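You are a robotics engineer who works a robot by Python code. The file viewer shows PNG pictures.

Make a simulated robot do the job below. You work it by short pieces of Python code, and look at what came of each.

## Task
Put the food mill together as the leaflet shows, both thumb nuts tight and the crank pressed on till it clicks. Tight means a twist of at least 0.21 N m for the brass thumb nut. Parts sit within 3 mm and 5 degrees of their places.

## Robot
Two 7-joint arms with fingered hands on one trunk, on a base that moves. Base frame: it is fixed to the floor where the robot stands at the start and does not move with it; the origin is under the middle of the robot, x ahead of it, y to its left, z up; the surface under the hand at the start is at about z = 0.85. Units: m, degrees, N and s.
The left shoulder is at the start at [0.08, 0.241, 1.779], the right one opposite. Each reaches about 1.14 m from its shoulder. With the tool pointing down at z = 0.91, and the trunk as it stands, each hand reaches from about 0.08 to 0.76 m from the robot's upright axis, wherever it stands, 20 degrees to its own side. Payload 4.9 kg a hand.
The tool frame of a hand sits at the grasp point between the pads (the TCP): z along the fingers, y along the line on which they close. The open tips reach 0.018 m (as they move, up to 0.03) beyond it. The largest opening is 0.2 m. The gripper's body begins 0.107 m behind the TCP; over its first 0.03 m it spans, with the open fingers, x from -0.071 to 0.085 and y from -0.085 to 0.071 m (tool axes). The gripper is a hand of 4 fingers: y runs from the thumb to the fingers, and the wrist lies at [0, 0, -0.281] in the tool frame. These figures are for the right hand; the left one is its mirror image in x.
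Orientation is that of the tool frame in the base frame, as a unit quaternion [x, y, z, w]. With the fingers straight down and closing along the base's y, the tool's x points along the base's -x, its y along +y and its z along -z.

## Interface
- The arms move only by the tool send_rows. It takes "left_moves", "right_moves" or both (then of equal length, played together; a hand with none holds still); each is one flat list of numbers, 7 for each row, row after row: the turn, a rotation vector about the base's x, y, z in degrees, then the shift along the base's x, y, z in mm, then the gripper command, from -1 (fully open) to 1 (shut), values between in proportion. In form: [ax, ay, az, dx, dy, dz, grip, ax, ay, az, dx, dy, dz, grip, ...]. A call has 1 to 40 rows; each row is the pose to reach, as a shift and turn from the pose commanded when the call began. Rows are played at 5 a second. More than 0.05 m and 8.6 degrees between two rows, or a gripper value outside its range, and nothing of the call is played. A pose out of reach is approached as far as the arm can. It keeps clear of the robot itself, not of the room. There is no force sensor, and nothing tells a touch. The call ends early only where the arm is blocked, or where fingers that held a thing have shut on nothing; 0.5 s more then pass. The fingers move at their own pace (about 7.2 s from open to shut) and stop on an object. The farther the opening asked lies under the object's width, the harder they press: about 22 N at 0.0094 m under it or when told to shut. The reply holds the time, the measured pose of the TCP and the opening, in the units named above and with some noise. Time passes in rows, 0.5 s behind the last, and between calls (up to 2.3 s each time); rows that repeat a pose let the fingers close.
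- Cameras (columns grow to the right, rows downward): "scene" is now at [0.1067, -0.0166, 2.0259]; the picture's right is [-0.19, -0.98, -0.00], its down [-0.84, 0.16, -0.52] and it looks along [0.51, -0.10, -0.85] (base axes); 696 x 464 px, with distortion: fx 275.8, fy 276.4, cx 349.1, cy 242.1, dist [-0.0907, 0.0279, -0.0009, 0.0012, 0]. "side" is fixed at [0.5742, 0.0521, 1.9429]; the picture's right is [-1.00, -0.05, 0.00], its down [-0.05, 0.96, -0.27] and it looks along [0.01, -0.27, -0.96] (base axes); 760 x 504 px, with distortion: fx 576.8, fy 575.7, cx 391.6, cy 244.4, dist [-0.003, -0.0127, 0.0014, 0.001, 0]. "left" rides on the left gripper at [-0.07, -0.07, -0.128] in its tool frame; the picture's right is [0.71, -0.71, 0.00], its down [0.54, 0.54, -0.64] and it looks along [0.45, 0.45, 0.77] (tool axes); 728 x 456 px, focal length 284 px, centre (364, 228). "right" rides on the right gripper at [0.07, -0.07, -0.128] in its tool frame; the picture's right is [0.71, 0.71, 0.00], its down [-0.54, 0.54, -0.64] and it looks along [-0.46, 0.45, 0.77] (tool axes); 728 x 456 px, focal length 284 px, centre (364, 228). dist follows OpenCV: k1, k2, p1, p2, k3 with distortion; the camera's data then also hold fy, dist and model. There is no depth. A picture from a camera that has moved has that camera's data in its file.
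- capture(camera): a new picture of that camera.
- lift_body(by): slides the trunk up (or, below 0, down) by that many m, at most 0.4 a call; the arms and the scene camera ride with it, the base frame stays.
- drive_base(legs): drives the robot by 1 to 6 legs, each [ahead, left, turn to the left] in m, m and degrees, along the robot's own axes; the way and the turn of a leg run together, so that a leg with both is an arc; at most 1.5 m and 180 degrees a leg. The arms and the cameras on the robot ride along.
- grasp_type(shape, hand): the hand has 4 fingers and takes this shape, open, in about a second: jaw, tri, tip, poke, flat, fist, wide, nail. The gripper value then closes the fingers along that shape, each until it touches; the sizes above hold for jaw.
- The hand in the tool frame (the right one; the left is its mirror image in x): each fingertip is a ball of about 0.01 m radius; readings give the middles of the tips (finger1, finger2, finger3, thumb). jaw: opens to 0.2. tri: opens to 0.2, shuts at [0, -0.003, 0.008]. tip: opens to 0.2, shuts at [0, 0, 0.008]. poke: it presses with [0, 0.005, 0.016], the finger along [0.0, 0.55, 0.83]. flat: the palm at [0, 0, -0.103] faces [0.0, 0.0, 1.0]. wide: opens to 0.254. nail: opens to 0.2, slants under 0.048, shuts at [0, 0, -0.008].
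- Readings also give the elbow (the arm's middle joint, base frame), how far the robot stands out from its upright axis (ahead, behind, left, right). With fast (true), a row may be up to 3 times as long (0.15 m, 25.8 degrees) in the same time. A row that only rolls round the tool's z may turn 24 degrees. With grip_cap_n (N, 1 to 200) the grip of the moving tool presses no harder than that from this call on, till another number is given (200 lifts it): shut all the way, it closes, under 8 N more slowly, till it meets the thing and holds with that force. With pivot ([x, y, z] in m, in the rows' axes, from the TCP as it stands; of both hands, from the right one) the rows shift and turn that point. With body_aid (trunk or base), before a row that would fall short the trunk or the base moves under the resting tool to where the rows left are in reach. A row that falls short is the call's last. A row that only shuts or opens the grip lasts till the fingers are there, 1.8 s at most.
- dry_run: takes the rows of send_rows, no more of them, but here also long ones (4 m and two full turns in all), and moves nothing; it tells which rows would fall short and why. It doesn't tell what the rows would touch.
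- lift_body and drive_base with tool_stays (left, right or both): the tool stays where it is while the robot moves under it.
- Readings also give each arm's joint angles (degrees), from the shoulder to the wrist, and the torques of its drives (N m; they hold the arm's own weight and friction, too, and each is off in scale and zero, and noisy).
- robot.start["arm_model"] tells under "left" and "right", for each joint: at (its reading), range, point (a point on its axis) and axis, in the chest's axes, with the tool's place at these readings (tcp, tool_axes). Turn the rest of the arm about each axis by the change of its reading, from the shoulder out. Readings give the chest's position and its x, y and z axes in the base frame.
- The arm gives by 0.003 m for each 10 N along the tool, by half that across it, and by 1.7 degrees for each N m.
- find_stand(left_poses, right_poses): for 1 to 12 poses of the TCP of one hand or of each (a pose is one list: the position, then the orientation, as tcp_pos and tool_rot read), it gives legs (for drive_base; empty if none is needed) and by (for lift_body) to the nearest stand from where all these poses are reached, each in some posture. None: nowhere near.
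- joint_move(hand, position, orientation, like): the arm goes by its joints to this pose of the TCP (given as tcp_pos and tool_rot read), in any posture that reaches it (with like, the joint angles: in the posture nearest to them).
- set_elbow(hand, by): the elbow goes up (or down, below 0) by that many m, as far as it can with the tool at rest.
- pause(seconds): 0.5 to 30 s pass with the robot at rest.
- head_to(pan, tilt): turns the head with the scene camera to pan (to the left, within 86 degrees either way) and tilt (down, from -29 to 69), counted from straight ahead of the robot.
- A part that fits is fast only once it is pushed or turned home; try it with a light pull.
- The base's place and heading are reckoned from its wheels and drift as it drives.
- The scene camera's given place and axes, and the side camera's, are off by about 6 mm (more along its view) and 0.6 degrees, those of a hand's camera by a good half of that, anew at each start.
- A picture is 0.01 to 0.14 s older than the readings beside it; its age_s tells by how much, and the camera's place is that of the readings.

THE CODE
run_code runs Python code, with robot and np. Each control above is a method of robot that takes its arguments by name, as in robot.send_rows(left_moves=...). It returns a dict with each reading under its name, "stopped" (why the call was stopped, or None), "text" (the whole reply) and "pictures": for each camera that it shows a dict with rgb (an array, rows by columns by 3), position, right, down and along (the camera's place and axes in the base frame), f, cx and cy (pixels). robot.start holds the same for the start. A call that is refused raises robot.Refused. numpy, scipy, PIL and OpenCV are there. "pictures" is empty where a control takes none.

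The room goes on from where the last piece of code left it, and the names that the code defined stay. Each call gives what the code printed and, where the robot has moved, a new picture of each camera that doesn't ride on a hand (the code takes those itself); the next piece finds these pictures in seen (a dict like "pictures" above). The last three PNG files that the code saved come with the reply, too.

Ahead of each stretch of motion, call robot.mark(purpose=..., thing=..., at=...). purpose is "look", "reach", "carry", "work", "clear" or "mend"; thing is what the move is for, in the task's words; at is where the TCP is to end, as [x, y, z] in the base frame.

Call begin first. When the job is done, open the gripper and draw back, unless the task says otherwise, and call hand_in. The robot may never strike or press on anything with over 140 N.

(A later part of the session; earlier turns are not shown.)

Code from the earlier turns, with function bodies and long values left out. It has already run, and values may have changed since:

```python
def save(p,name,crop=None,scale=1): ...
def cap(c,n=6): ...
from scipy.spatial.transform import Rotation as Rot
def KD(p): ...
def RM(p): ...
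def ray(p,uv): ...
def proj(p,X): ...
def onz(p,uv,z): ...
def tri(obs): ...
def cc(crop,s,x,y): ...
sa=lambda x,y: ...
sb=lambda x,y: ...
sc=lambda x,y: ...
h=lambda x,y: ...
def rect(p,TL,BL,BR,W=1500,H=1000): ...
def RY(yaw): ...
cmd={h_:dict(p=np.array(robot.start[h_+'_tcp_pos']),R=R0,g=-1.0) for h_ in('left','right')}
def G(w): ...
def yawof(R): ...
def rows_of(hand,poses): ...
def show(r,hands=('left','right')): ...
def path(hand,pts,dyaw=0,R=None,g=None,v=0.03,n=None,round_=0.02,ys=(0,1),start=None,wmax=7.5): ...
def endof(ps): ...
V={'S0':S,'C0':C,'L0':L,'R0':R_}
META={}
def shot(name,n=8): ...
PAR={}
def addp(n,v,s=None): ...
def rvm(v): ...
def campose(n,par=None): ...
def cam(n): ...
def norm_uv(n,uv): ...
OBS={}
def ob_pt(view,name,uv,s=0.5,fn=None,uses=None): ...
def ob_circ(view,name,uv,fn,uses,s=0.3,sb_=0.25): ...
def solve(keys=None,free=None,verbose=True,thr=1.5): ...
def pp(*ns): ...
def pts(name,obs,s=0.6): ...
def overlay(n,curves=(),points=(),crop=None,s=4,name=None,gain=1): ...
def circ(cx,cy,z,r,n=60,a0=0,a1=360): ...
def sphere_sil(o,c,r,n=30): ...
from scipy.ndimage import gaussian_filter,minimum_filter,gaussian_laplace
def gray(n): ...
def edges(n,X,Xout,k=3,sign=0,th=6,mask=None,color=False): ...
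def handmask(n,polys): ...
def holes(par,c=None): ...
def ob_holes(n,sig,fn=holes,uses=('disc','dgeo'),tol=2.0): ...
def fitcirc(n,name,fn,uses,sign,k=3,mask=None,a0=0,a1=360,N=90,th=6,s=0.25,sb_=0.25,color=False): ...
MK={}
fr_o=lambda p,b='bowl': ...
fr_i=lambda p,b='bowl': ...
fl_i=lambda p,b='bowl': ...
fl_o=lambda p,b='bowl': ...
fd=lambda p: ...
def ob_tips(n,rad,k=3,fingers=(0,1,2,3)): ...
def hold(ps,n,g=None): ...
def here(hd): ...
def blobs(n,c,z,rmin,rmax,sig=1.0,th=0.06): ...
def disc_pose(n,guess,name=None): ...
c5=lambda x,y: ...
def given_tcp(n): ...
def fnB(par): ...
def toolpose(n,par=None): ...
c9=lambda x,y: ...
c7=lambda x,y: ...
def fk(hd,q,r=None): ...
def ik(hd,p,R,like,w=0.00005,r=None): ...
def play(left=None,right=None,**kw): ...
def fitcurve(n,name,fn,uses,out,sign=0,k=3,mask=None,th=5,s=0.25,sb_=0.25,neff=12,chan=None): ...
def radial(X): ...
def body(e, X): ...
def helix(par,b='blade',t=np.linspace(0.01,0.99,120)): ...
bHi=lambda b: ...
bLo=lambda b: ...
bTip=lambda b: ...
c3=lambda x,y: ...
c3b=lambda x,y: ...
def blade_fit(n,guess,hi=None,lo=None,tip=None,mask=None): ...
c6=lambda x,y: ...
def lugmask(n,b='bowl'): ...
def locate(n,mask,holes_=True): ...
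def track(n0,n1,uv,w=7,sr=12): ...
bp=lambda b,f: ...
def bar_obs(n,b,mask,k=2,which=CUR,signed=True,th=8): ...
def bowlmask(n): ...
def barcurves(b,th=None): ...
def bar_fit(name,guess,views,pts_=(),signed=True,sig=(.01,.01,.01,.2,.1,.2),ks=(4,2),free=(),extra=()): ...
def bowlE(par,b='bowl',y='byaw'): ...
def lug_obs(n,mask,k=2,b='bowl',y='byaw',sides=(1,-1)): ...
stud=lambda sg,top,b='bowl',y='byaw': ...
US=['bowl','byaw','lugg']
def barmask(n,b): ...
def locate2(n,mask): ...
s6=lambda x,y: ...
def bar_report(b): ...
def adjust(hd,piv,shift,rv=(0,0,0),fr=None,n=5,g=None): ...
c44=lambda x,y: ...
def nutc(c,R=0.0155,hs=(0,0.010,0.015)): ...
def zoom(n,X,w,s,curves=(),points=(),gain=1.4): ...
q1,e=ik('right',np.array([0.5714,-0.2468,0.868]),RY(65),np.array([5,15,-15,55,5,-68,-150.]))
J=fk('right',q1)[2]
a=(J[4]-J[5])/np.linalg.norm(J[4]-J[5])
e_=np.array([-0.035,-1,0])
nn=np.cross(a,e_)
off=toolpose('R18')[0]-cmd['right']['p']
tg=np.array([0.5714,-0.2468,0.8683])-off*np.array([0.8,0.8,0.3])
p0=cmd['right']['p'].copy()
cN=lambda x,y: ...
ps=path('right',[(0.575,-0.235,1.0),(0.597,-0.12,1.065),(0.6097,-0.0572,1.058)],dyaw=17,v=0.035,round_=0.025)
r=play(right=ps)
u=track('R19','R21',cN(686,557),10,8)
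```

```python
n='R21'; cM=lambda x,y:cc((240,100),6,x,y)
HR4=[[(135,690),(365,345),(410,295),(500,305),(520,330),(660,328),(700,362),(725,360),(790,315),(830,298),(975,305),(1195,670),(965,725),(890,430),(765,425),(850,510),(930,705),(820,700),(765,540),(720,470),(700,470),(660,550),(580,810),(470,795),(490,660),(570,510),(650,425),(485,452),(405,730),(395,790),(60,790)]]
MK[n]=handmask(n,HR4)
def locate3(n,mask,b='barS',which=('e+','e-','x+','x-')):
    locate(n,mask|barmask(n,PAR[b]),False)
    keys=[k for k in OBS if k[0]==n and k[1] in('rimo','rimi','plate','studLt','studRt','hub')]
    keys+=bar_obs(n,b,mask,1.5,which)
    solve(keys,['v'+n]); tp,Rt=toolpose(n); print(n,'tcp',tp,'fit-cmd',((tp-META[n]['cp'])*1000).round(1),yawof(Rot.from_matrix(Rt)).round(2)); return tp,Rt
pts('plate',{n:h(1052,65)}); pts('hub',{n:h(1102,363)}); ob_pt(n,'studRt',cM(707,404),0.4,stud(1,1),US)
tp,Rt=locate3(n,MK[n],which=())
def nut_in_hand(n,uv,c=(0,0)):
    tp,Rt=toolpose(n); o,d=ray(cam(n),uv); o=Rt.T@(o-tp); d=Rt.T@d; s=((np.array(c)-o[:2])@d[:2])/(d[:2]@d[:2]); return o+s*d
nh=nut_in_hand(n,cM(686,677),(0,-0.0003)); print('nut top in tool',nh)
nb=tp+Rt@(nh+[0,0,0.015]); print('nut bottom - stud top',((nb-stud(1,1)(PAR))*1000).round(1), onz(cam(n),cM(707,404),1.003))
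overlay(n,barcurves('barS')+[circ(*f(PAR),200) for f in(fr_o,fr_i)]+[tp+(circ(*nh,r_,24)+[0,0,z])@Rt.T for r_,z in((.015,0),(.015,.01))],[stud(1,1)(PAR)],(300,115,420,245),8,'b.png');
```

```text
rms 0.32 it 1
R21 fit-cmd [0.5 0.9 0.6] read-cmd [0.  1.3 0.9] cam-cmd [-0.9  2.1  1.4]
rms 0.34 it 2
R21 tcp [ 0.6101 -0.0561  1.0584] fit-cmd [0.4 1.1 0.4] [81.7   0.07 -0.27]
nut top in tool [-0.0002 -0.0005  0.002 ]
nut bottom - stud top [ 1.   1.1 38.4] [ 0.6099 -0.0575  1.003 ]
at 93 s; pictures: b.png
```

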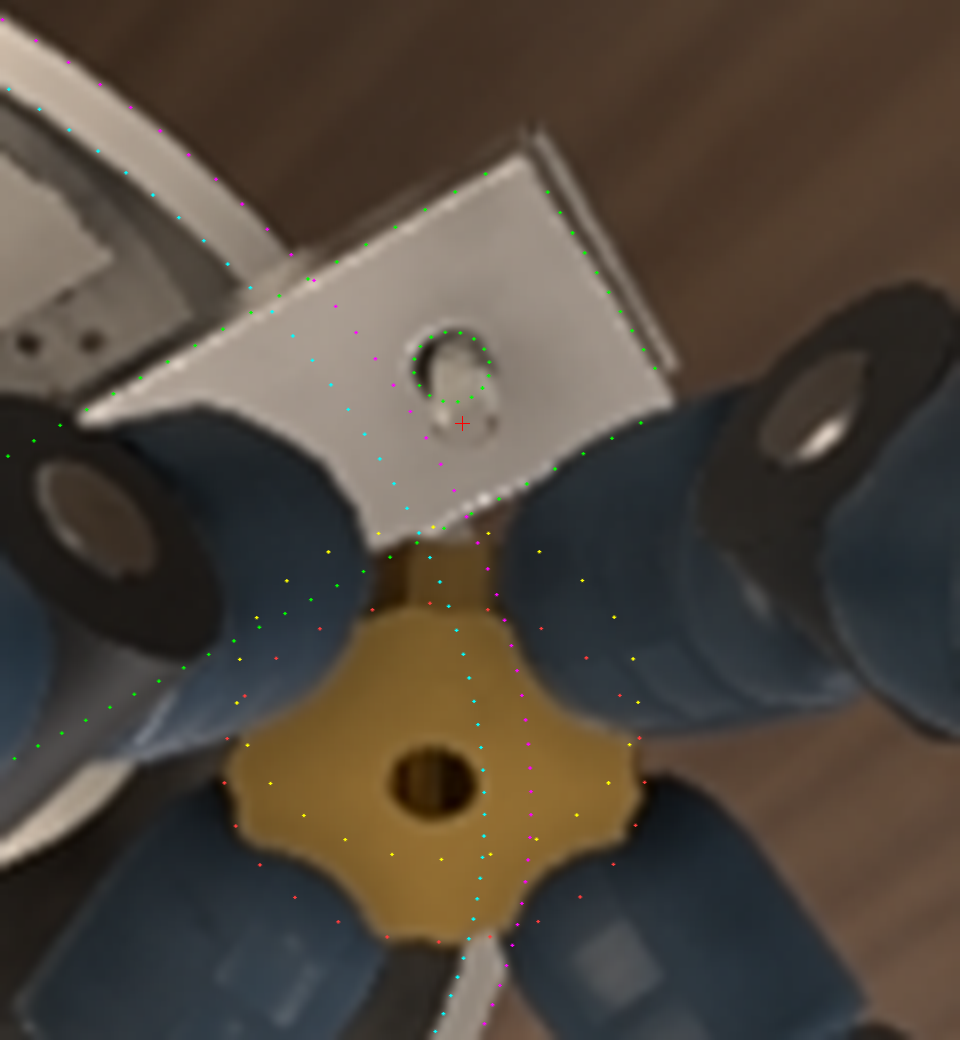

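```python
r=play(right=adjust('right',[0,0,0],[-0.0009,-0.0012,-0.035],[0.2,0,0],n=5))
n='R22'; shot(n); MK[n]=MK['R21']
tp,Rt=locate3(n,MK[n],which=())
nb=tp+Rt@(nh+[0,0,0.015]); print('nut bottom - stud top',((nb-stud(1,1)(PAR))*1000).round(1))
overlay(n,barcurves('barS')+[circ(*f(PAR),120) for f in(fr_o,fr_i)],[stud(1,1)(PAR),PAR['plate'],PAR['hub']],(60,10,660,320),2.5,'b.png');
```

```text
t 94.4 stopped None
right pos [0.6068, -0.057, 1.023] cmd [ 0.6088 -0.0584  1.023 ] ypr [81.81  0.06  0.25] w 0.0318
   q [-1.2, 14.2, -23.2, 75.9, 5.8, -88.7, -148.1] tq [0.81, 21.42, 1.6, 13.74, -0.08, 0.13, -0.05] elbow [0.2264, -0.2216, 1.3545]
   tips [[0.0202, 0.001, 0.0052], [0.0005, 0.0206, 0.0055], [-0.0202, -0.0002, 0.0046], [-0.0002, -0.0212, 0.0065]]
rms 0.33 it 1
R22 fit-cmd [0.1 0.3 0.2] read-cmd [-2.   1.4 -0. ] cam-cmd [-2.2  1.1  0.8]
rms 0.33 it 0
R22 tcp [ 0.6089 -0.0581  1.0232] fit-cmd [0.1 0.3 0.2] [81.73  0.11  0.18]
nut bottom - stud top [-0.3 -0.7  3.2]
at 94 s; pictures: scene, side, b.png
```

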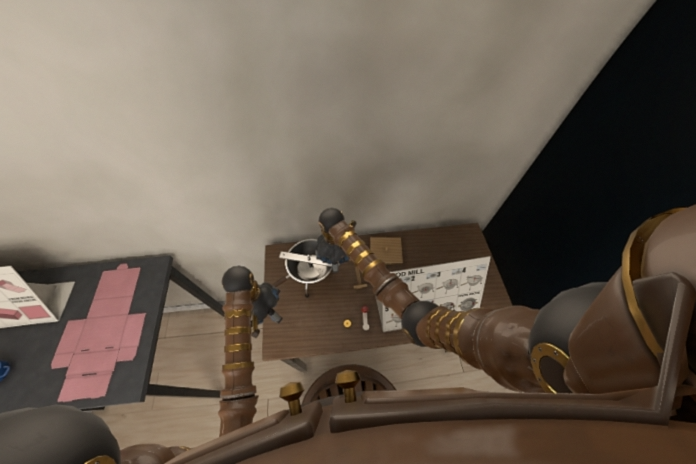

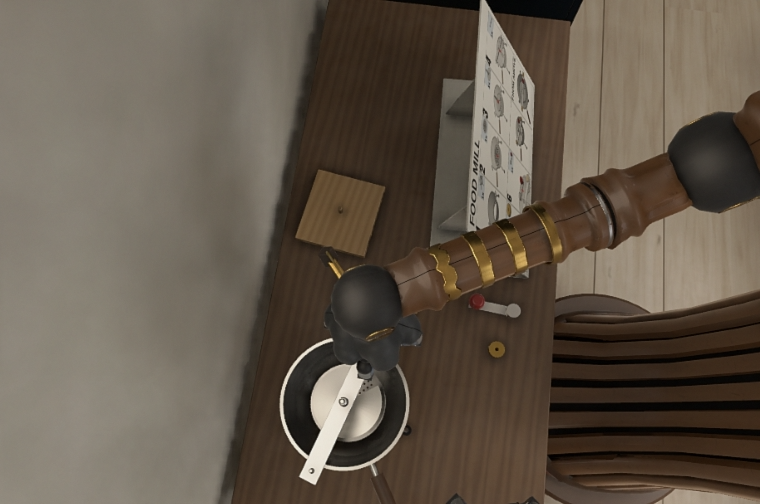

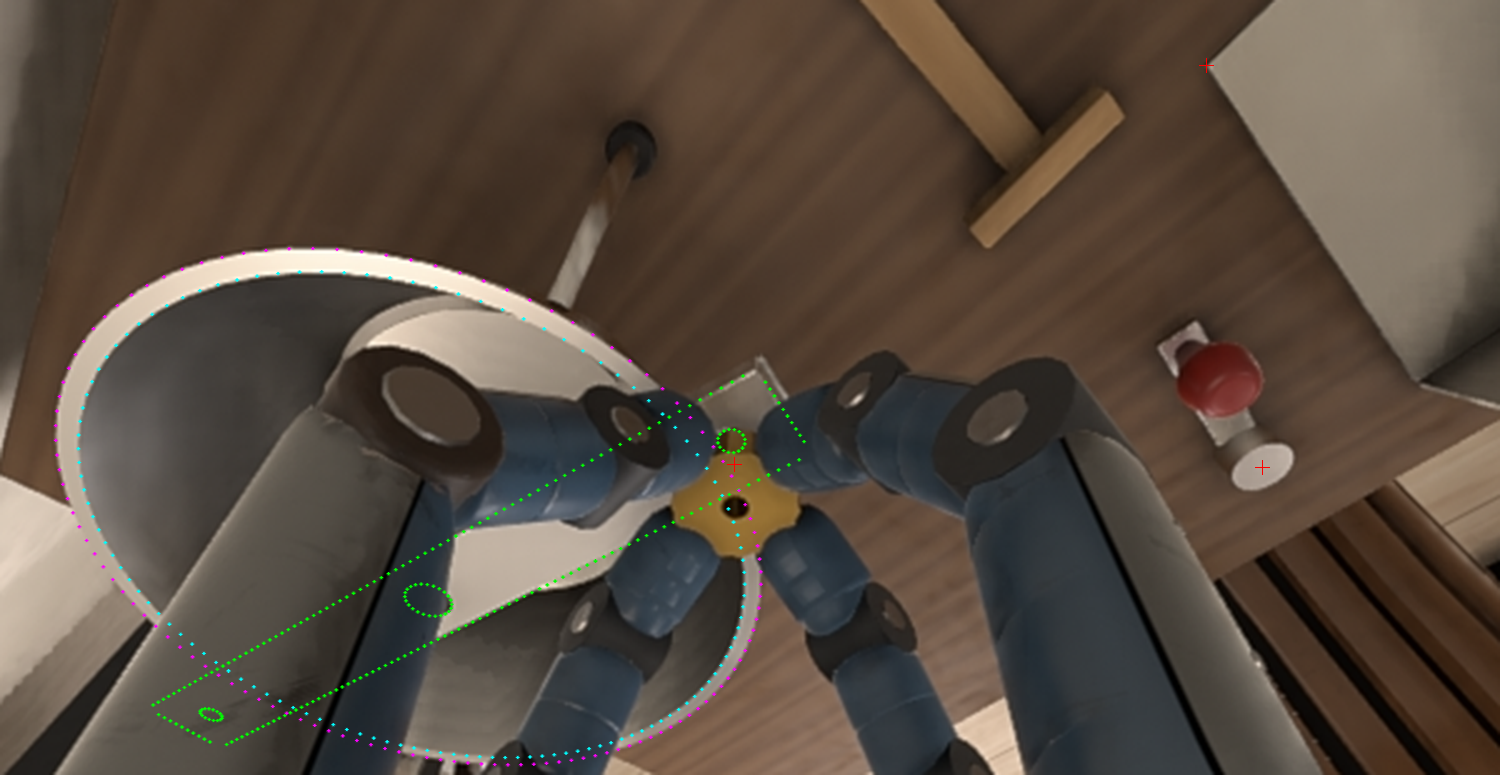

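```python
r=play(right=adjust('right',[0,0,0],[0.0003,0.0005,-0.0058],fr=[0.35,0.7,1]))
n='R23'; shot(n); MK[n]=MK['R21']
tp,Rt=locate3(n,MK[n],which=())
u=track('R21',n,cM(686,677),10,8)
nb=tp+Rt@(nh+[0,0,0.015]); print('nut bottom - stud top',((nb-stud(1,1)(PAR))*1000).round(1))
```

```text
t 95.5 stopped None
right pos [0.6085, -0.0576, 1.0179] cmd [ 0.6091 -0.0579  1.0172] ypr [81.81  0.06  0.25] w 0.0318
   q [-1.3, 14.3, -23.2, 75.0, 5.8, -87.8, -148.1] tq [0.32, 21.83, 1.51, 13.68, -0.06, -0.01, -0.04] elbow [0.2259, -0.2218, 1.3568]
   tips [[0.0202, 0.001, 0.0052], [0.0005, 0.0206, 0.0055], [-0.0202, -0.0002, 0.0046], [-0.0002, -0.0212, 0.0065]]
rms 0.25 it 1
R23 fit-cmd [ 0.5 -0.3  0.7] read-cmd [-0.6  0.3  0.7] cam-cmd [-1.1  0.4  1.6]
rms 0.25 it 0
R23 tcp [ 0.6096 -0.0582  1.0179] fit-cmd [ 0.5 -0.3  0.7] [81.77  0.07  0.26]
track [-0.07  0.02] 0.99; nut bottom - stud top [ 0.5 -0.8 -2.1]
at 95 s; pictures: scene, side
```

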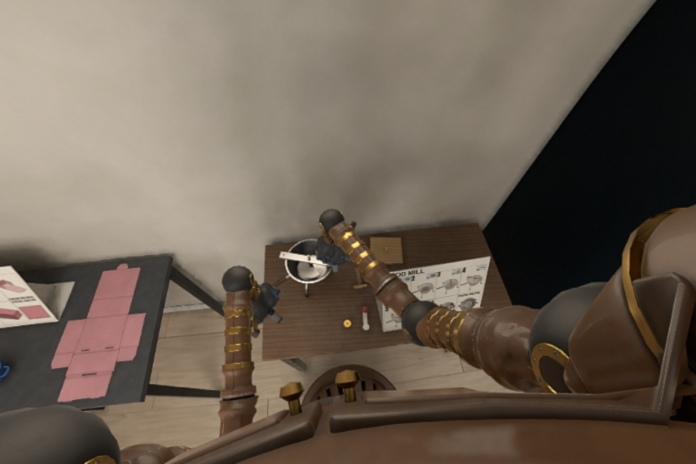

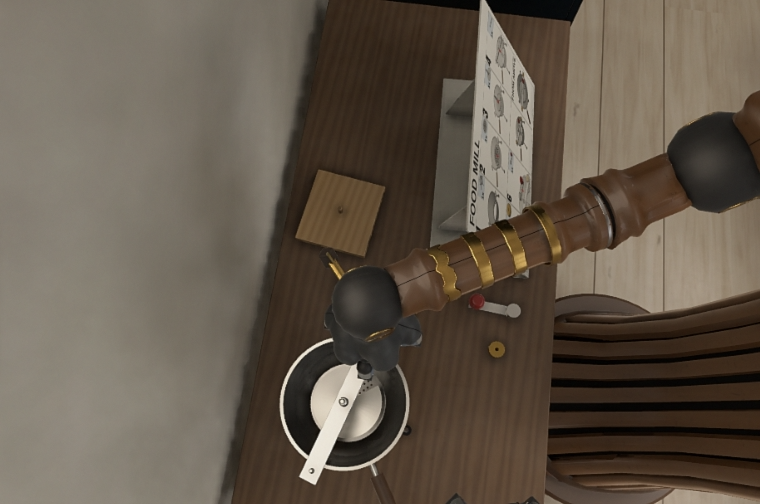

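```python
for i in range(3):
    r=play(right=adjust('right',[0,0,0],[-0.0001,0.0003 if i==0 else 0,-0.0022],fr=[0.55,1]),quiet=True)
    print(r['right_tcp_pos'],cmd['right']['p'],r['right_joint torques'],r['right_fingertips'])
    if r['right_joint torques'][3]<13.0: break
n='R24'; shot(n); MK[n]=MK['R21']
tp,Rt=locate3(n,MK[n],which=())
u=track('R21',n,cM(686,677),10,8)
nb=tp+Rt@(nh+[0,0,0.015]); print('nut bottom - stud top',((nb-stud(1,1)(PAR))*1000).round(1))
overlay(n,barcurves('barS'),[],(290,130,430,260),7,'b.png');
```

```text
[0.6095, -0.0572, 1.0163] [ 0.609  -0.0576  1.015 ] [0.74, 22.62, 1.81, 14.08, -0.19, 0.38, -0.04] [[0.0193, 0.0007, 0.0044], [0.0005, 0.0206, 0.0055], [-0.021, -0.0008, 0.0045], [0.0006, -0.0197, 0.0066]]
[0.6096, -0.0572, 1.0158] [ 0.6089 -0.0576  1.0128] [0.7, 19.29, 1.79, 10.48, -0.23, 0.5, -0.08] [[0.0193, 0.0007, 0.0044], [0.0005, 0.0206, 0.0055], [-0.021, -0.0008, 0.0045], [0.0006, -0.0197, 0.0066]]
rms 0.28 it 1
R24 fit-cmd [ 1.1 -1.1  2.5] read-cmd [0.7 0.4 3. ] cam-cmd [-1.1 -1.8  3.3]
rms 0.28 it 0
R24 tcp [ 0.61   -0.0587  1.0153] fit-cmd [ 1.1 -1.1  2.5] [81.76 -0.02  0.26]
track [0.26 1.13] 0.96; nut bottom - stud top [ 0.9 -1.3 -4.7]
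at 97 s; pictures: scene, side, b.png
```

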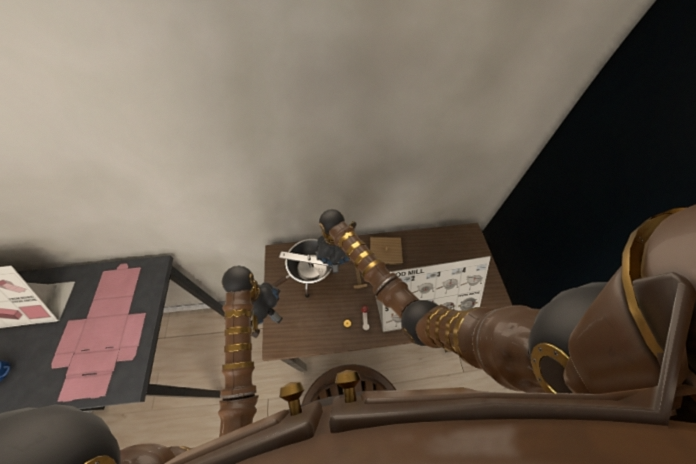

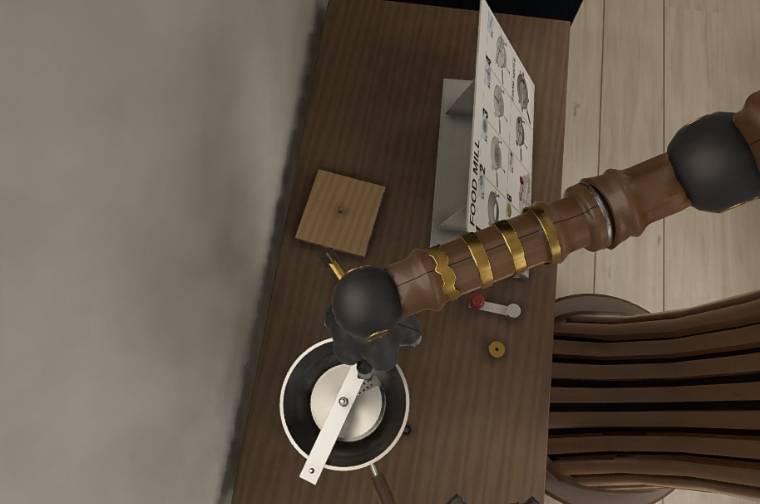

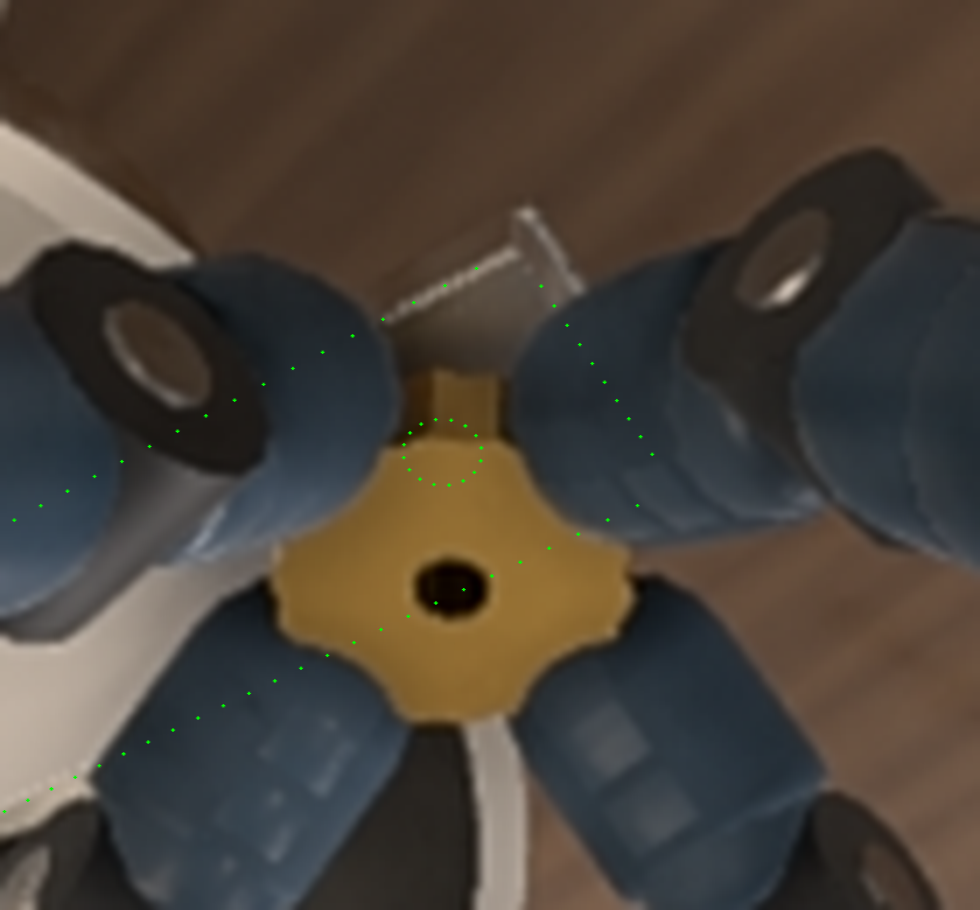

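```python
def roll(hd,ang,dz=0,g=None,step=23.5,start=None,dxy=(0,0),ease=True):
    """roll about the tool's z by ang (clockwise from above if > 0)"""
    c=start or cmd[hd]; n=1
    while True:
        w=np.ones(n)
        if ease and n>3: w[0]=w[-1]=0.55
        if abs(ang)*w.max()/w.sum()<=step: break
        n+=1
    f=np.cumsum(w)/w.sum()
    return [(c['p']+np.array([dxy[0],dxy[1],dz])*x,c['R']*Rot.from_rotvec([0,0,ang*x],degrees=True),c['g'] if g is None else g) for x in f]
def bowl_shift(n):
    for u in((311,471),(284,385),(400,440)): track('S21',n,np.array(u,float),12,6)
    print()
shot('S24'); bowl_shift('S24')
save(V['L6'],'a.png',(610,265,680,325),14)
robot.mark(purpose='work',thing='thumb nut',at=[0.6097,-0.0572,1.010])
ps=adjust('right',[0,0,0],[-0.0002,0.0003,0.0006],fr=[1]); ps+=roll('right',305,dz=-0.001,start=endof(ps))
play(right=ps,dry=True)
r=play(right=ps); print([ (k,r[k]) for k in r if 'allow' in k])
n='R25'; shot(n); shot('S25'); MK[n]=MK['R21']; bowl_shift('S25')
tp,Rt=locate3(n,MK[n],which=())
u=track('R21',n,cM(686,677),10,8)
overlay(n,barcurves('barS')+[circ(*f(PAR),120) for f in(fr_o,fr_i)],[],None,2,'b.png');
```

```text
track [ 0.03 -0.11] 1.0; track [-0.06 -0.21] 1.0; track [-0.11 -0.19] 0.99; 
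15 rows: every row is in reach
right fingertips at the last pose, as now bent (base frame): [[0.623, -0.072, 1.007], [0.595, -0.072, 1.007], [0.593, -0.043, 1.007], [0.622, -0.043, 1.006]]
t 100.2 stopped None
right pos [0.6098, -0.0575, 1.0142] cmd [ 0.6087 -0.0573  1.0124] ypr [136.57  -0.08   0.21] w 0.0316
   q [-28.8, 13.9, 12.7, 74.1, -2.9, -87.4, 150.0] tq [-0.93, 20.22, -1.13, 11.86, 0.49, 0.35, -0.01] elbow [0.212, -0.1771, 1.3569]
   tips [[0.0193, 0.0007, 0.0044], [0.0005, 0.0206, 0.0055], [-0.02, 0.0001, 0.0046], [0.0006, -0.0197, 0.0066]]
[("right joints allow a turn about the tool's z of", [20.0, -330.0])]
track [ 0.04 -0.11] 1.0; track [-0.06 -0.2 ] 1.0; track [-0.11 -0.19] 0.99; 
rms 0.29 it 1
R25 fit-cmd [ 1.8 -0.4  1.8] read-cmd [ 1.1 -0.2  1.8] cam-cmd [ 0.1 -0.4  2.9]
rms 0.29 it 0
R25 tcp [ 0.6105 -0.0577  1.0142] fit-cmd [ 1.8 -0.4  1.8] [136.58  -0.04   0.16]
track [0.53 0.87] 0.95;
at 100 s; pictures: scene, side, a.png, b.png
```

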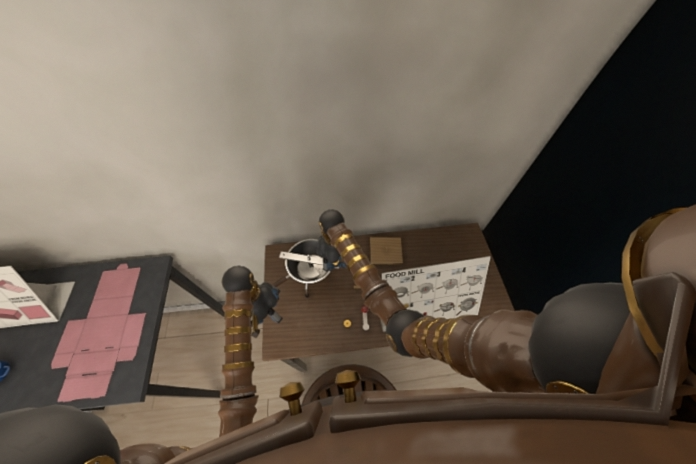

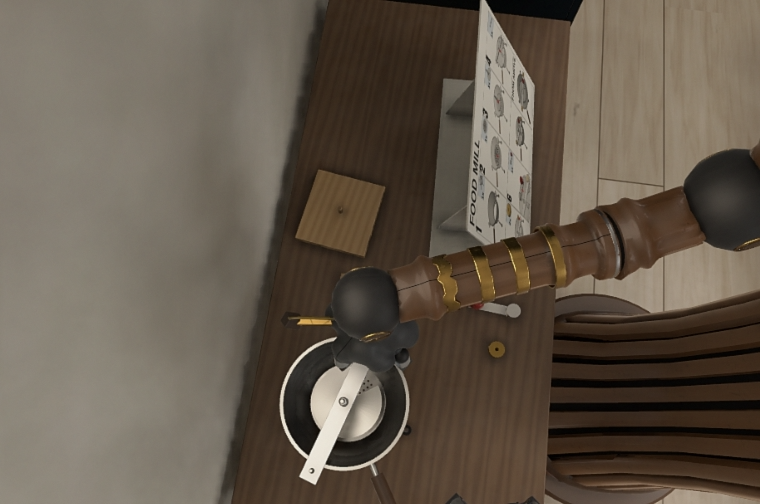

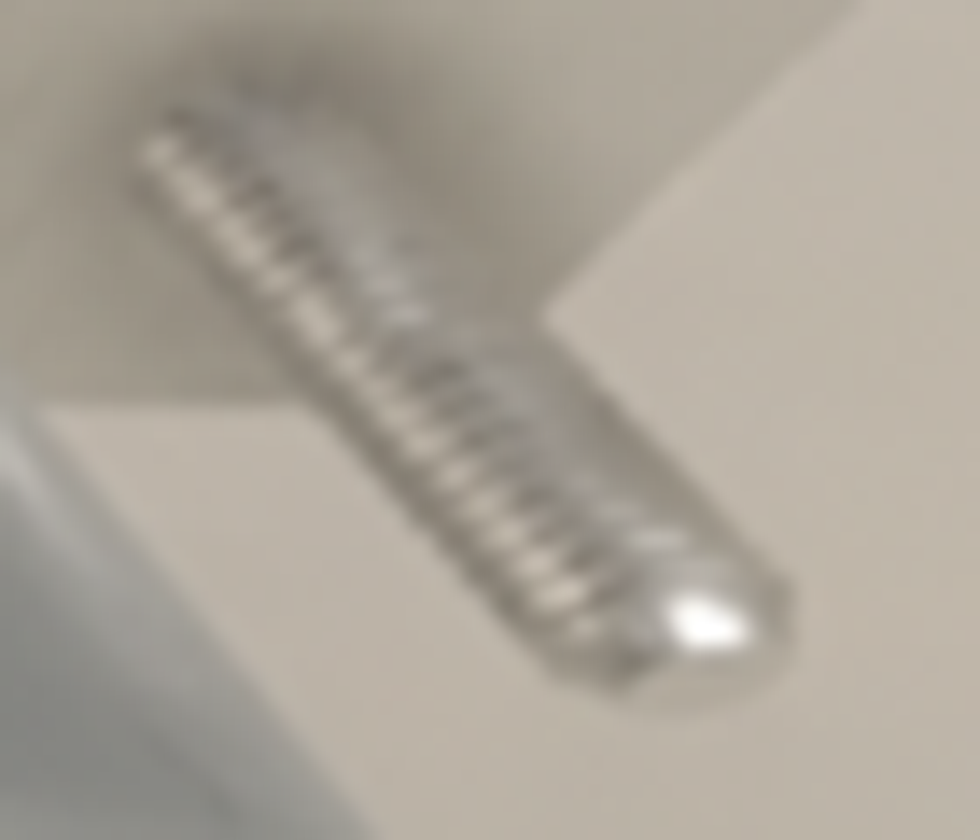

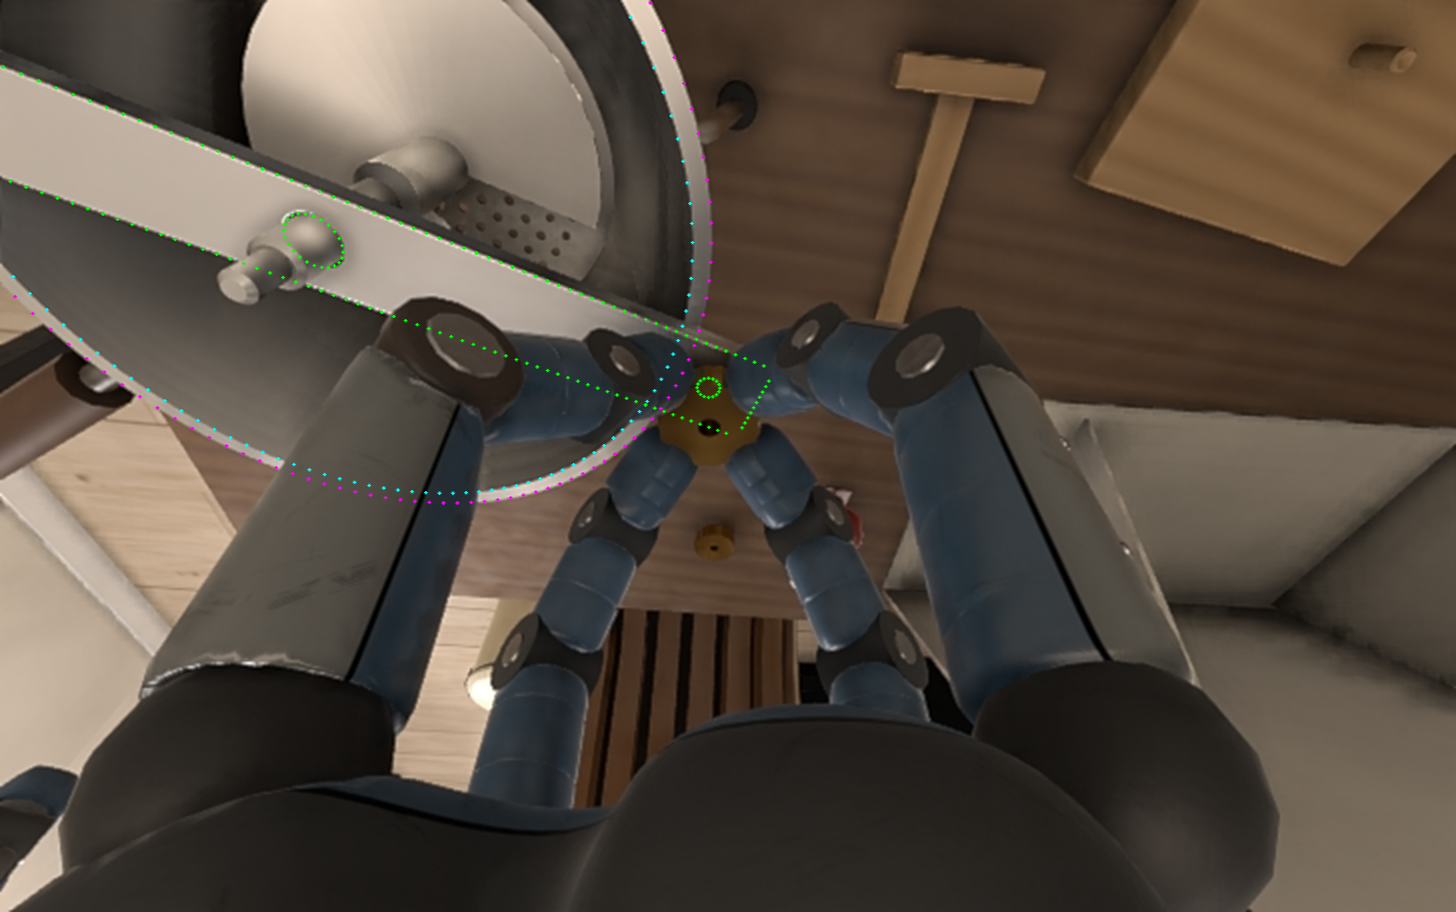

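```python
def nut_hole(n,guess):
    """centre of the dark hole in the nut's top near the projected guess"""
    u=proj(cam(n),guess); g=V[n]['rgb'].astype(float)[...,0]; Lp=gaussian_laplace(np.log(g+10),3.0); x,y=u.round().astype(int); w=9
    j,i=np.unravel_index(Lp[y-w:y+w+1,x-w:x+w+1].argmax(),(2*w+1,2*w+1)); y+=j-w;x+=i-w
    A=g[y-8:y+9,x-8:x+9]; yy,xx=np.mgrid[-8:9,-8:9]; bg=np.median(A[np.hypot(xx,yy)>7]); W=np.clip((0.88*bg-A)/(0.3*bg),0,1)*(np.hypot(xx,yy)<8)
    return np.array([x+(W*xx).sum()/W.sum(),y+(W*yy).sum()/W.sum()])
def nut_height(n,sg,zg):
    s_=stud(sg,1)(PAR); uv=nut_hole(n,[s_[0],s_[1],zg]); o,d=ray(cam(n),uv); t=((s_[:2]-o[:2])@d[:2])/(d[:2]@d[:2]); X=o+t*d
    print('nut top',X,'lateral miss mm',(1000*np.linalg.norm(X[:2]-s_[:2])).round(1),uv.round(1)); return X[2]
def rewind(hd,ang,to):
    c=cmd[hd]; ps=[(c['p'].copy(),c['R'],G(0.046))]; d=np.array(to)-c['p']
    return ps+roll(hd,-ang,dz=d[2],dxy=d[:2],start=endof(ps))
def brief(r,hd): print(r['clock'],r['stopped'],'z',r[hd+'_tcp_pos'],'cmd',cmd[hd]['p'],'w',r[hd+'_width'],'q7',r[hd+'_joint angles'][6],'tq',r[hd+'_joint torques'],'\n    tips',r[hd+'_fingertips'],'twist',twist(r,hd))
def twist(r,hd):
    T=np.array(r[hd+'_fingertips']); a=np.degrees(np.arctan2(T[:,1],T[:,0])); return (((a+45)%90)-45).mean().round(1)
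r=play(right=rewind('right',305,[0.6090,-0.0574,1.0158]),quiet=True); brief(r,'right')
HR5=[[(115,700),(300,300),(345,258),(430,268),(470,295),(615,288),(665,330),(645,382),(560,412),(445,420),(410,725),(400,790),(60,790)],[(755,330),(790,290),(880,255),(1040,265),(1220,690),(960,700),(930,405),(780,385)],[(575,500),(620,438),(675,450),(670,500),(570,810),(458,790),(470,690),(545,530)],[(750,470),(790,438),(830,460),(885,550),(950,700),(838,700),(790,560)]]
MO=handmask('R25',HR5)
n='R26'; shot(n); tp,Rt=locate3(n,MO,which=()); nut_height(n,1,1.013)
overlay(n,barcurves('barS')+nutc(np.r_[stud(1,1)(PAR)[:2],1.0074],0.015,(0,)),[],(290,140,430,260),7,'b.png');
```

```text
104.7 None z [0.6087, -0.0556, 1.0161] cmd [ 0.609  -0.0574  1.0158] w 0.0468 q7 -148.7 tq [0.51, 21.25, 1.77, 13.33, -0.01, 0.01, -0.02] 
    tips [[0.0333, 0.0001, 0.0083], [0.0003, 0.0315, 0.0076], [-0.0319, 0.0006, 0.0082], [-0.0005, -0.0331, 0.0074]] twist -0.6
rms 0.32 it 2
R26 fit-cmd [ 0.9  0.2 -0.2] read-cmd [-0.3  1.8  0.3] cam-cmd [-0.9  1.5 -0.1]
rms 0.32 it 0
R26 tcp [ 0.6099 -0.0572  1.0156] fit-cmd [ 0.9  0.2 -0.2] [82.3   0.11  0.17]
nut top [ 0.6097 -0.0571  1.0116] lateral miss mm 0.1 [354.9 210.7]
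at 105 s; pictures: scene, side, b.png
```

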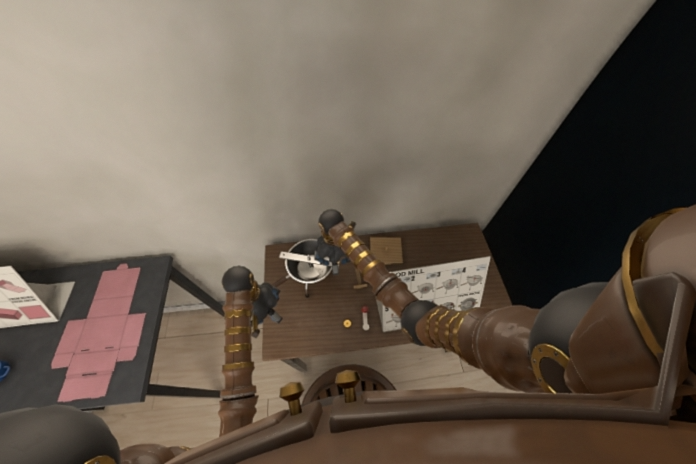

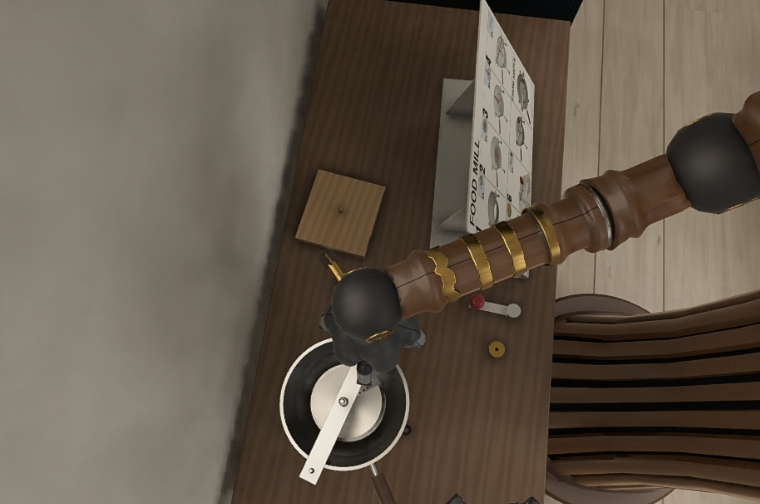

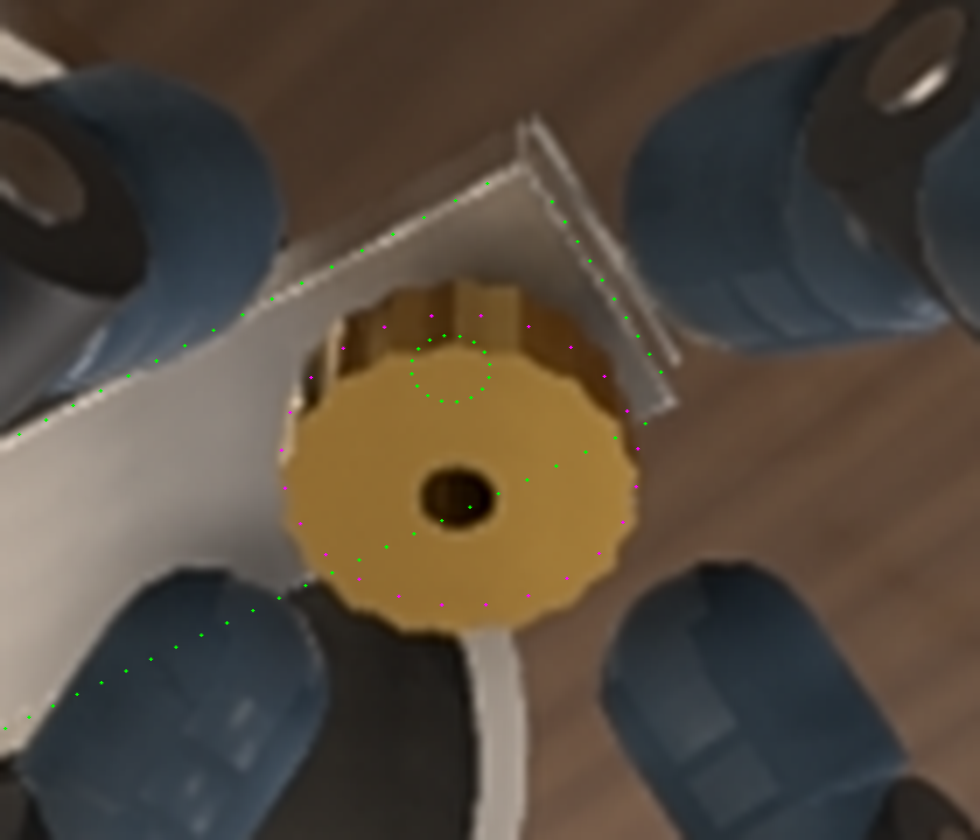

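```python
def regrip(hd,w=0.0235,dz=-0.0012):
    c=cmd[hd]; return [(c['p'].copy(),c['R'],G(w))]
ps=regrip('right'); ps+=roll('right',312,dz=-0.0025,start=endof(ps))
r=play(right=ps,quiet=True); brief(r,'right')
assert abs(twist(r,'right'))<4 and abs(r['right_joint torques'][6])<0.15
r=play(right=rewind('right',318,[0.6090,-0.0574,1.0140]),quiet=True); brief(r,'right')
n='R27'; shot(n); tp,Rt=locate3(n,MO,which=()); nut_height(n,1,1.0105); shot('S27'); bowl_shift('S27')
overlay(n,barcurves('barS')+nutc(np.r_[stud(1,1)(PAR)[:2],1.0074],0.015,(0,)),[],(290,140,430,260),5,'b.png');
```

```text
109.5 None z [0.6089, -0.0569, 1.0143] cmd [ 0.609  -0.0574  1.0133] w 0.0273 q7 156.5 tq [-0.04, 23.81, -0.88, 13.52, 0.25, 0.89, -0.05] 
    tips [[0.0222, 0.0004, 0.0073], [0.001, 0.0215, 0.0064], [-0.0195, 0.0011, 0.0075], [-0.0001, -0.021, 0.007]] twist -1.3
114.3 None z [0.6079, -0.0577, 1.014] cmd [ 0.609  -0.0574  1.014 ] w 0.0462 q7 -154.3 tq [-0.03, 21.62, 1.72, 13.56, 0.05, -0.06, -0.05] 
    tips [[0.0319, -0.0008, 0.0084], [-0.0001, 0.0335, 0.0078], [-0.0327, -0.0001, 0.008], [-0.0005, -0.033, 0.0078]] twist -0.5
rms 0.29 it 1
R27 fit-cmd [ 0.4 -0.2  1. ] read-cmd [-1.1 -0.3  0. ] cam-cmd [-1.5  0.8  1.4]
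rms 0.29 it 0
R27 tcp [ 0.6094 -0.0576  1.015 ] fit-cmd [ 0.4 -0.2  1. ] [88.08  0.23  0.07]
nut top [ 0.6096 -0.0573  1.0108] lateral miss mm 0.1 [354.2 210.5]
track [-0.02 -0.18] 0.99; track [-0.02 -0.03] 1.0; track [-0.08 -0.13] 1.0;
at 114 s; pictures: scene, side, b.png
```

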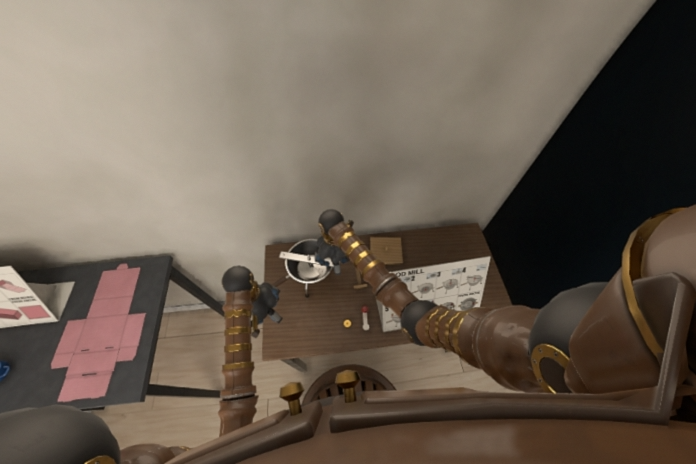

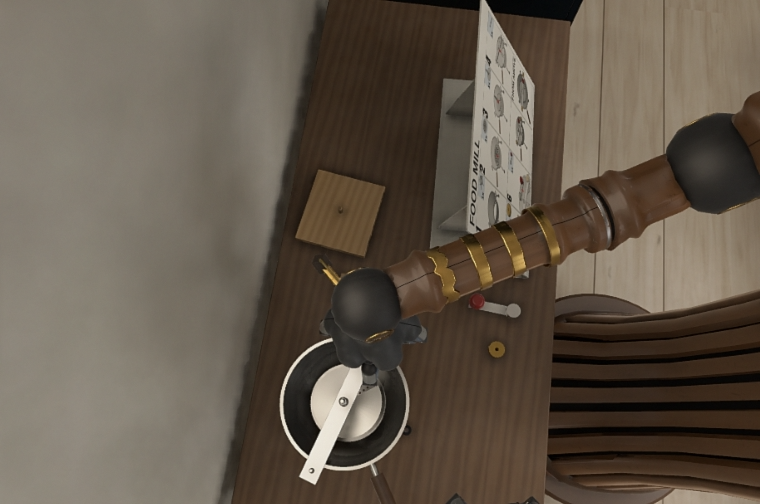

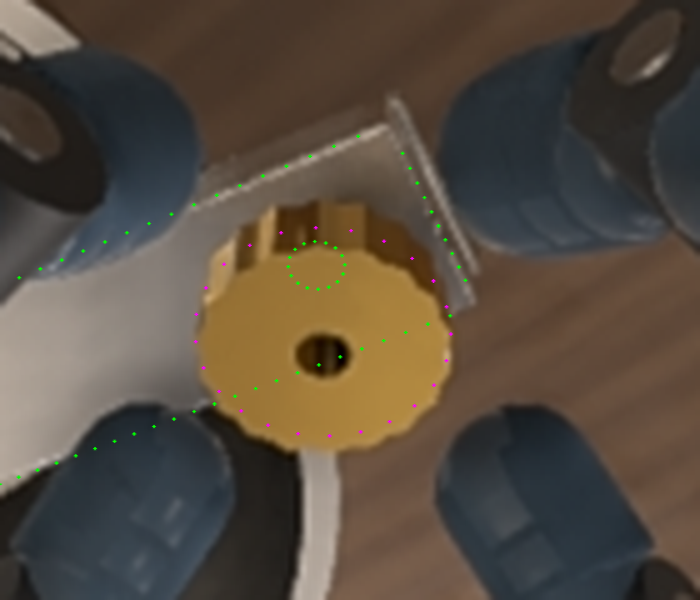

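```python
for i,(z,n) in enumerate(((1.0131,'R28'),(1.0123,'R29'))):
    ps=regrip('right'); ps+=roll('right',316,dz=-0.0016,start=endof(ps))
    r=play(right=ps,quiet=True); brief(r,'right')
    if abs(twist(r,'right'))>4 or abs(r['right_joint torques'][6]+0.04)>0.1: break
    r=play(right=rewind('right',316,[0.6091,-0.0573,z]),quiet=True); brief(r,'right')
    shot(n); tp,Rt=locate3(n,MO,which=()); nut_height(n,1,z-0.003)
shot('S29'); bowl_shift('S29')
overlay(n,barcurves('barS')+nutc(np.r_[stud(1,1)(PAR)[:2],1.0074],0.015,(0,)),[],(290,140,430,260),5,'b.png');
```

```text
118.7 None z [0.6075, -0.0588, 1.0126] cmd [ 0.609  -0.0574  1.0124] w 0.0338 q7 154.3 tq [-0.19, 24.3, -1.42, 14.98, 0.16, 1.02, 0.0] 
    tips [[0.0204, -0.0004, 0.0054], [0.0, 0.0209, 0.0049], [-0.0202, 0.0003, 0.0049], [0.0001, -0.021, 0.0046]] twist -0.4
123.3 None z [0.6103, -0.0587, 1.0128] cmd [ 0.6091 -0.0573  1.0131] w 0.0466 q7 -154.0 tq [0.43, 21.15, 2.05, 13.53, 0.04, 0.04, 0.0] 
    tips [[0.0334, 0.0005, 0.0084], [-0.0004, 0.0323, 0.0077], [-0.0318, -0.0005, 0.008], [0.0001, -0.0332, 0.0078]] twist 0.7
rms 0.25 it 1
R28 fit-cmd [ 1.9 -1.1  0.6] read-cmd [ 1.2 -1.4 -0.3] cam-cmd [ 0.4 -1.7  0.5]
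rms 0.25 it 0
R28 tcp [ 0.611  -0.0584  1.0137] fit-cmd [ 1.9 -1.1  0.6] [88.07  0.23 -0.01]
nut top [ 0.6093 -0.0575  1.0105] lateral miss mm 0.4 [355.8 213.8]
127.6 None z [0.6093, -0.0566, 1.0108] cmd [ 0.6091 -0.0573  1.0115] w 0.0299 q7 153.9 tq [-0.45, 20.81, -1.15, 12.93, 0.21, -0.57, -0.05] 
    tips [[0.0195, 0.0002, 0.0056], [0.0, 0.0212, 0.0054], [-0.0196, 0.0007, 0.0058], [0.0008, -0.0201, 0.0063]] twist 0.2
132.3 None z [0.6096, -0.0561, 1.0128] cmd [ 0.6091 -0.0573  1.0123] w 0.0455 q7 -154.1 tq [-0.09, 21.8, 2.04, 13.6, -0.12, 0.08, -0.01] 
    tips [[0.0338, 0.0004, 0.0082], [0.0003, 0.0334, 0.0083], [-0.0323, 0.0004, 0.0086], [0.0005, -0.0339, 0.0077]] twist 0.1
rms 1.85 it 5
  high ('R29', 'rimo') 1.7
  high ('R29', 'rimi') 2.1
  high vR29 [ 2.9 -0.2 -2.2  0.5  1.4 -0.8]
R29 fit-cmd [ 2.   0.4 -0.5] read-cmd [0.5 1.2 0.5] cam-cmd [-0.5 -0.1  1.6]
rms 1.85 it 0
  high ('R29', 'rimo') 1.7
  high ('R29', 'rimi') 2.1
  high vR29 [ 2.9 -0.2 -2.2  0.5  1.4 -0.8]
R29 tcp [ 0.6111 -0.0569  1.0118] fit-cmd [ 2.   0.4 -0.5] [88.2   0.44  0.01]
nut top [ 0.6055 -0.0614  1.0184] lateral miss mm 5.9 [367.6 222.8]
track [-0.12 -2.46] 0.97; track [ 3.01 -0.11] 0.99; track [2.1  1.12] 0.97;
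at 132 s; pictures: scene, side, b.png
```

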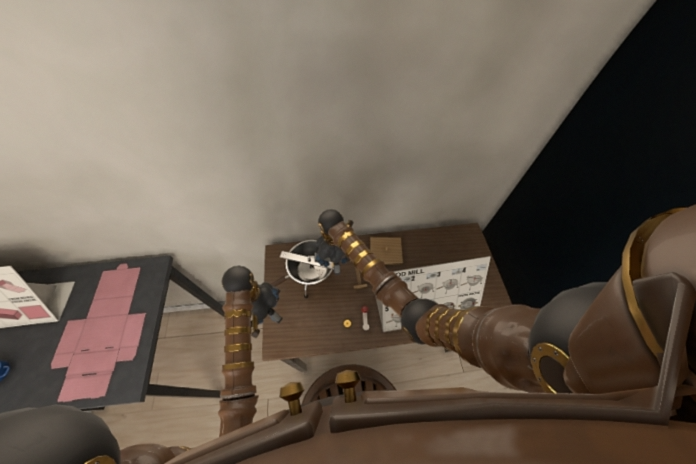

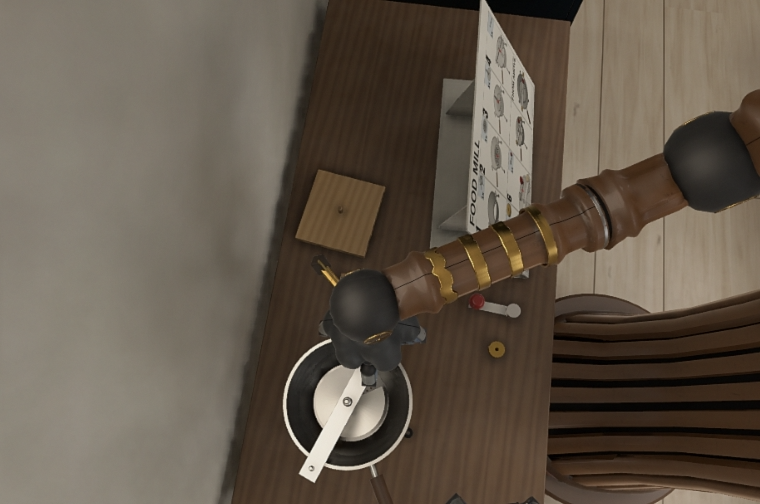

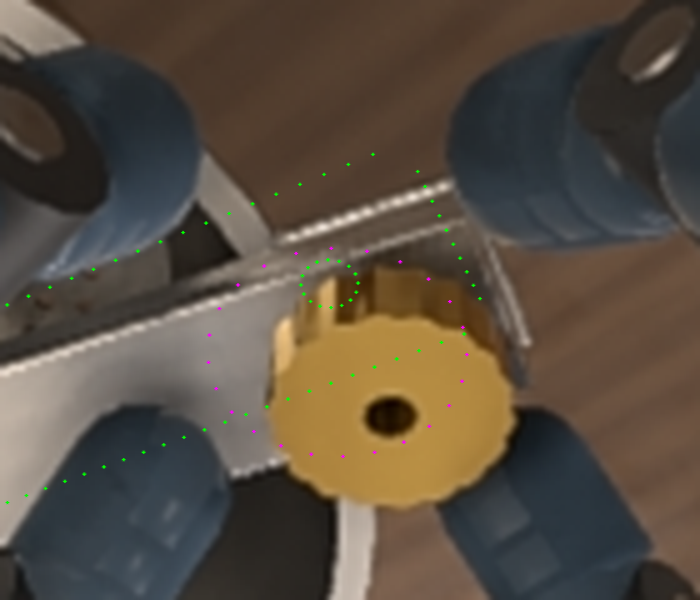

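```python
for k in [k for k in OBS if k[0]=='R29']: del OBS[k]
PAR['vR29'][:]=0
shot('L29'); shot('C29')
overlay('R29',barcurves('barS')+[circ(*f(PAR),120) for f in(fr_o,fr_i)],[PAR['plate'],PAR['hub']],None,2,'a.png')
save(np.hstack([overlay(n_,[circ(*fr_o(PAR))],[],(270,310,430,500),4.6) for n_ in('S27','S29')]),'b.png')
save(V['L29'],'c.png',None,2)
```

```text
at 132 s; pictures: a.png, b.png, c.png
```

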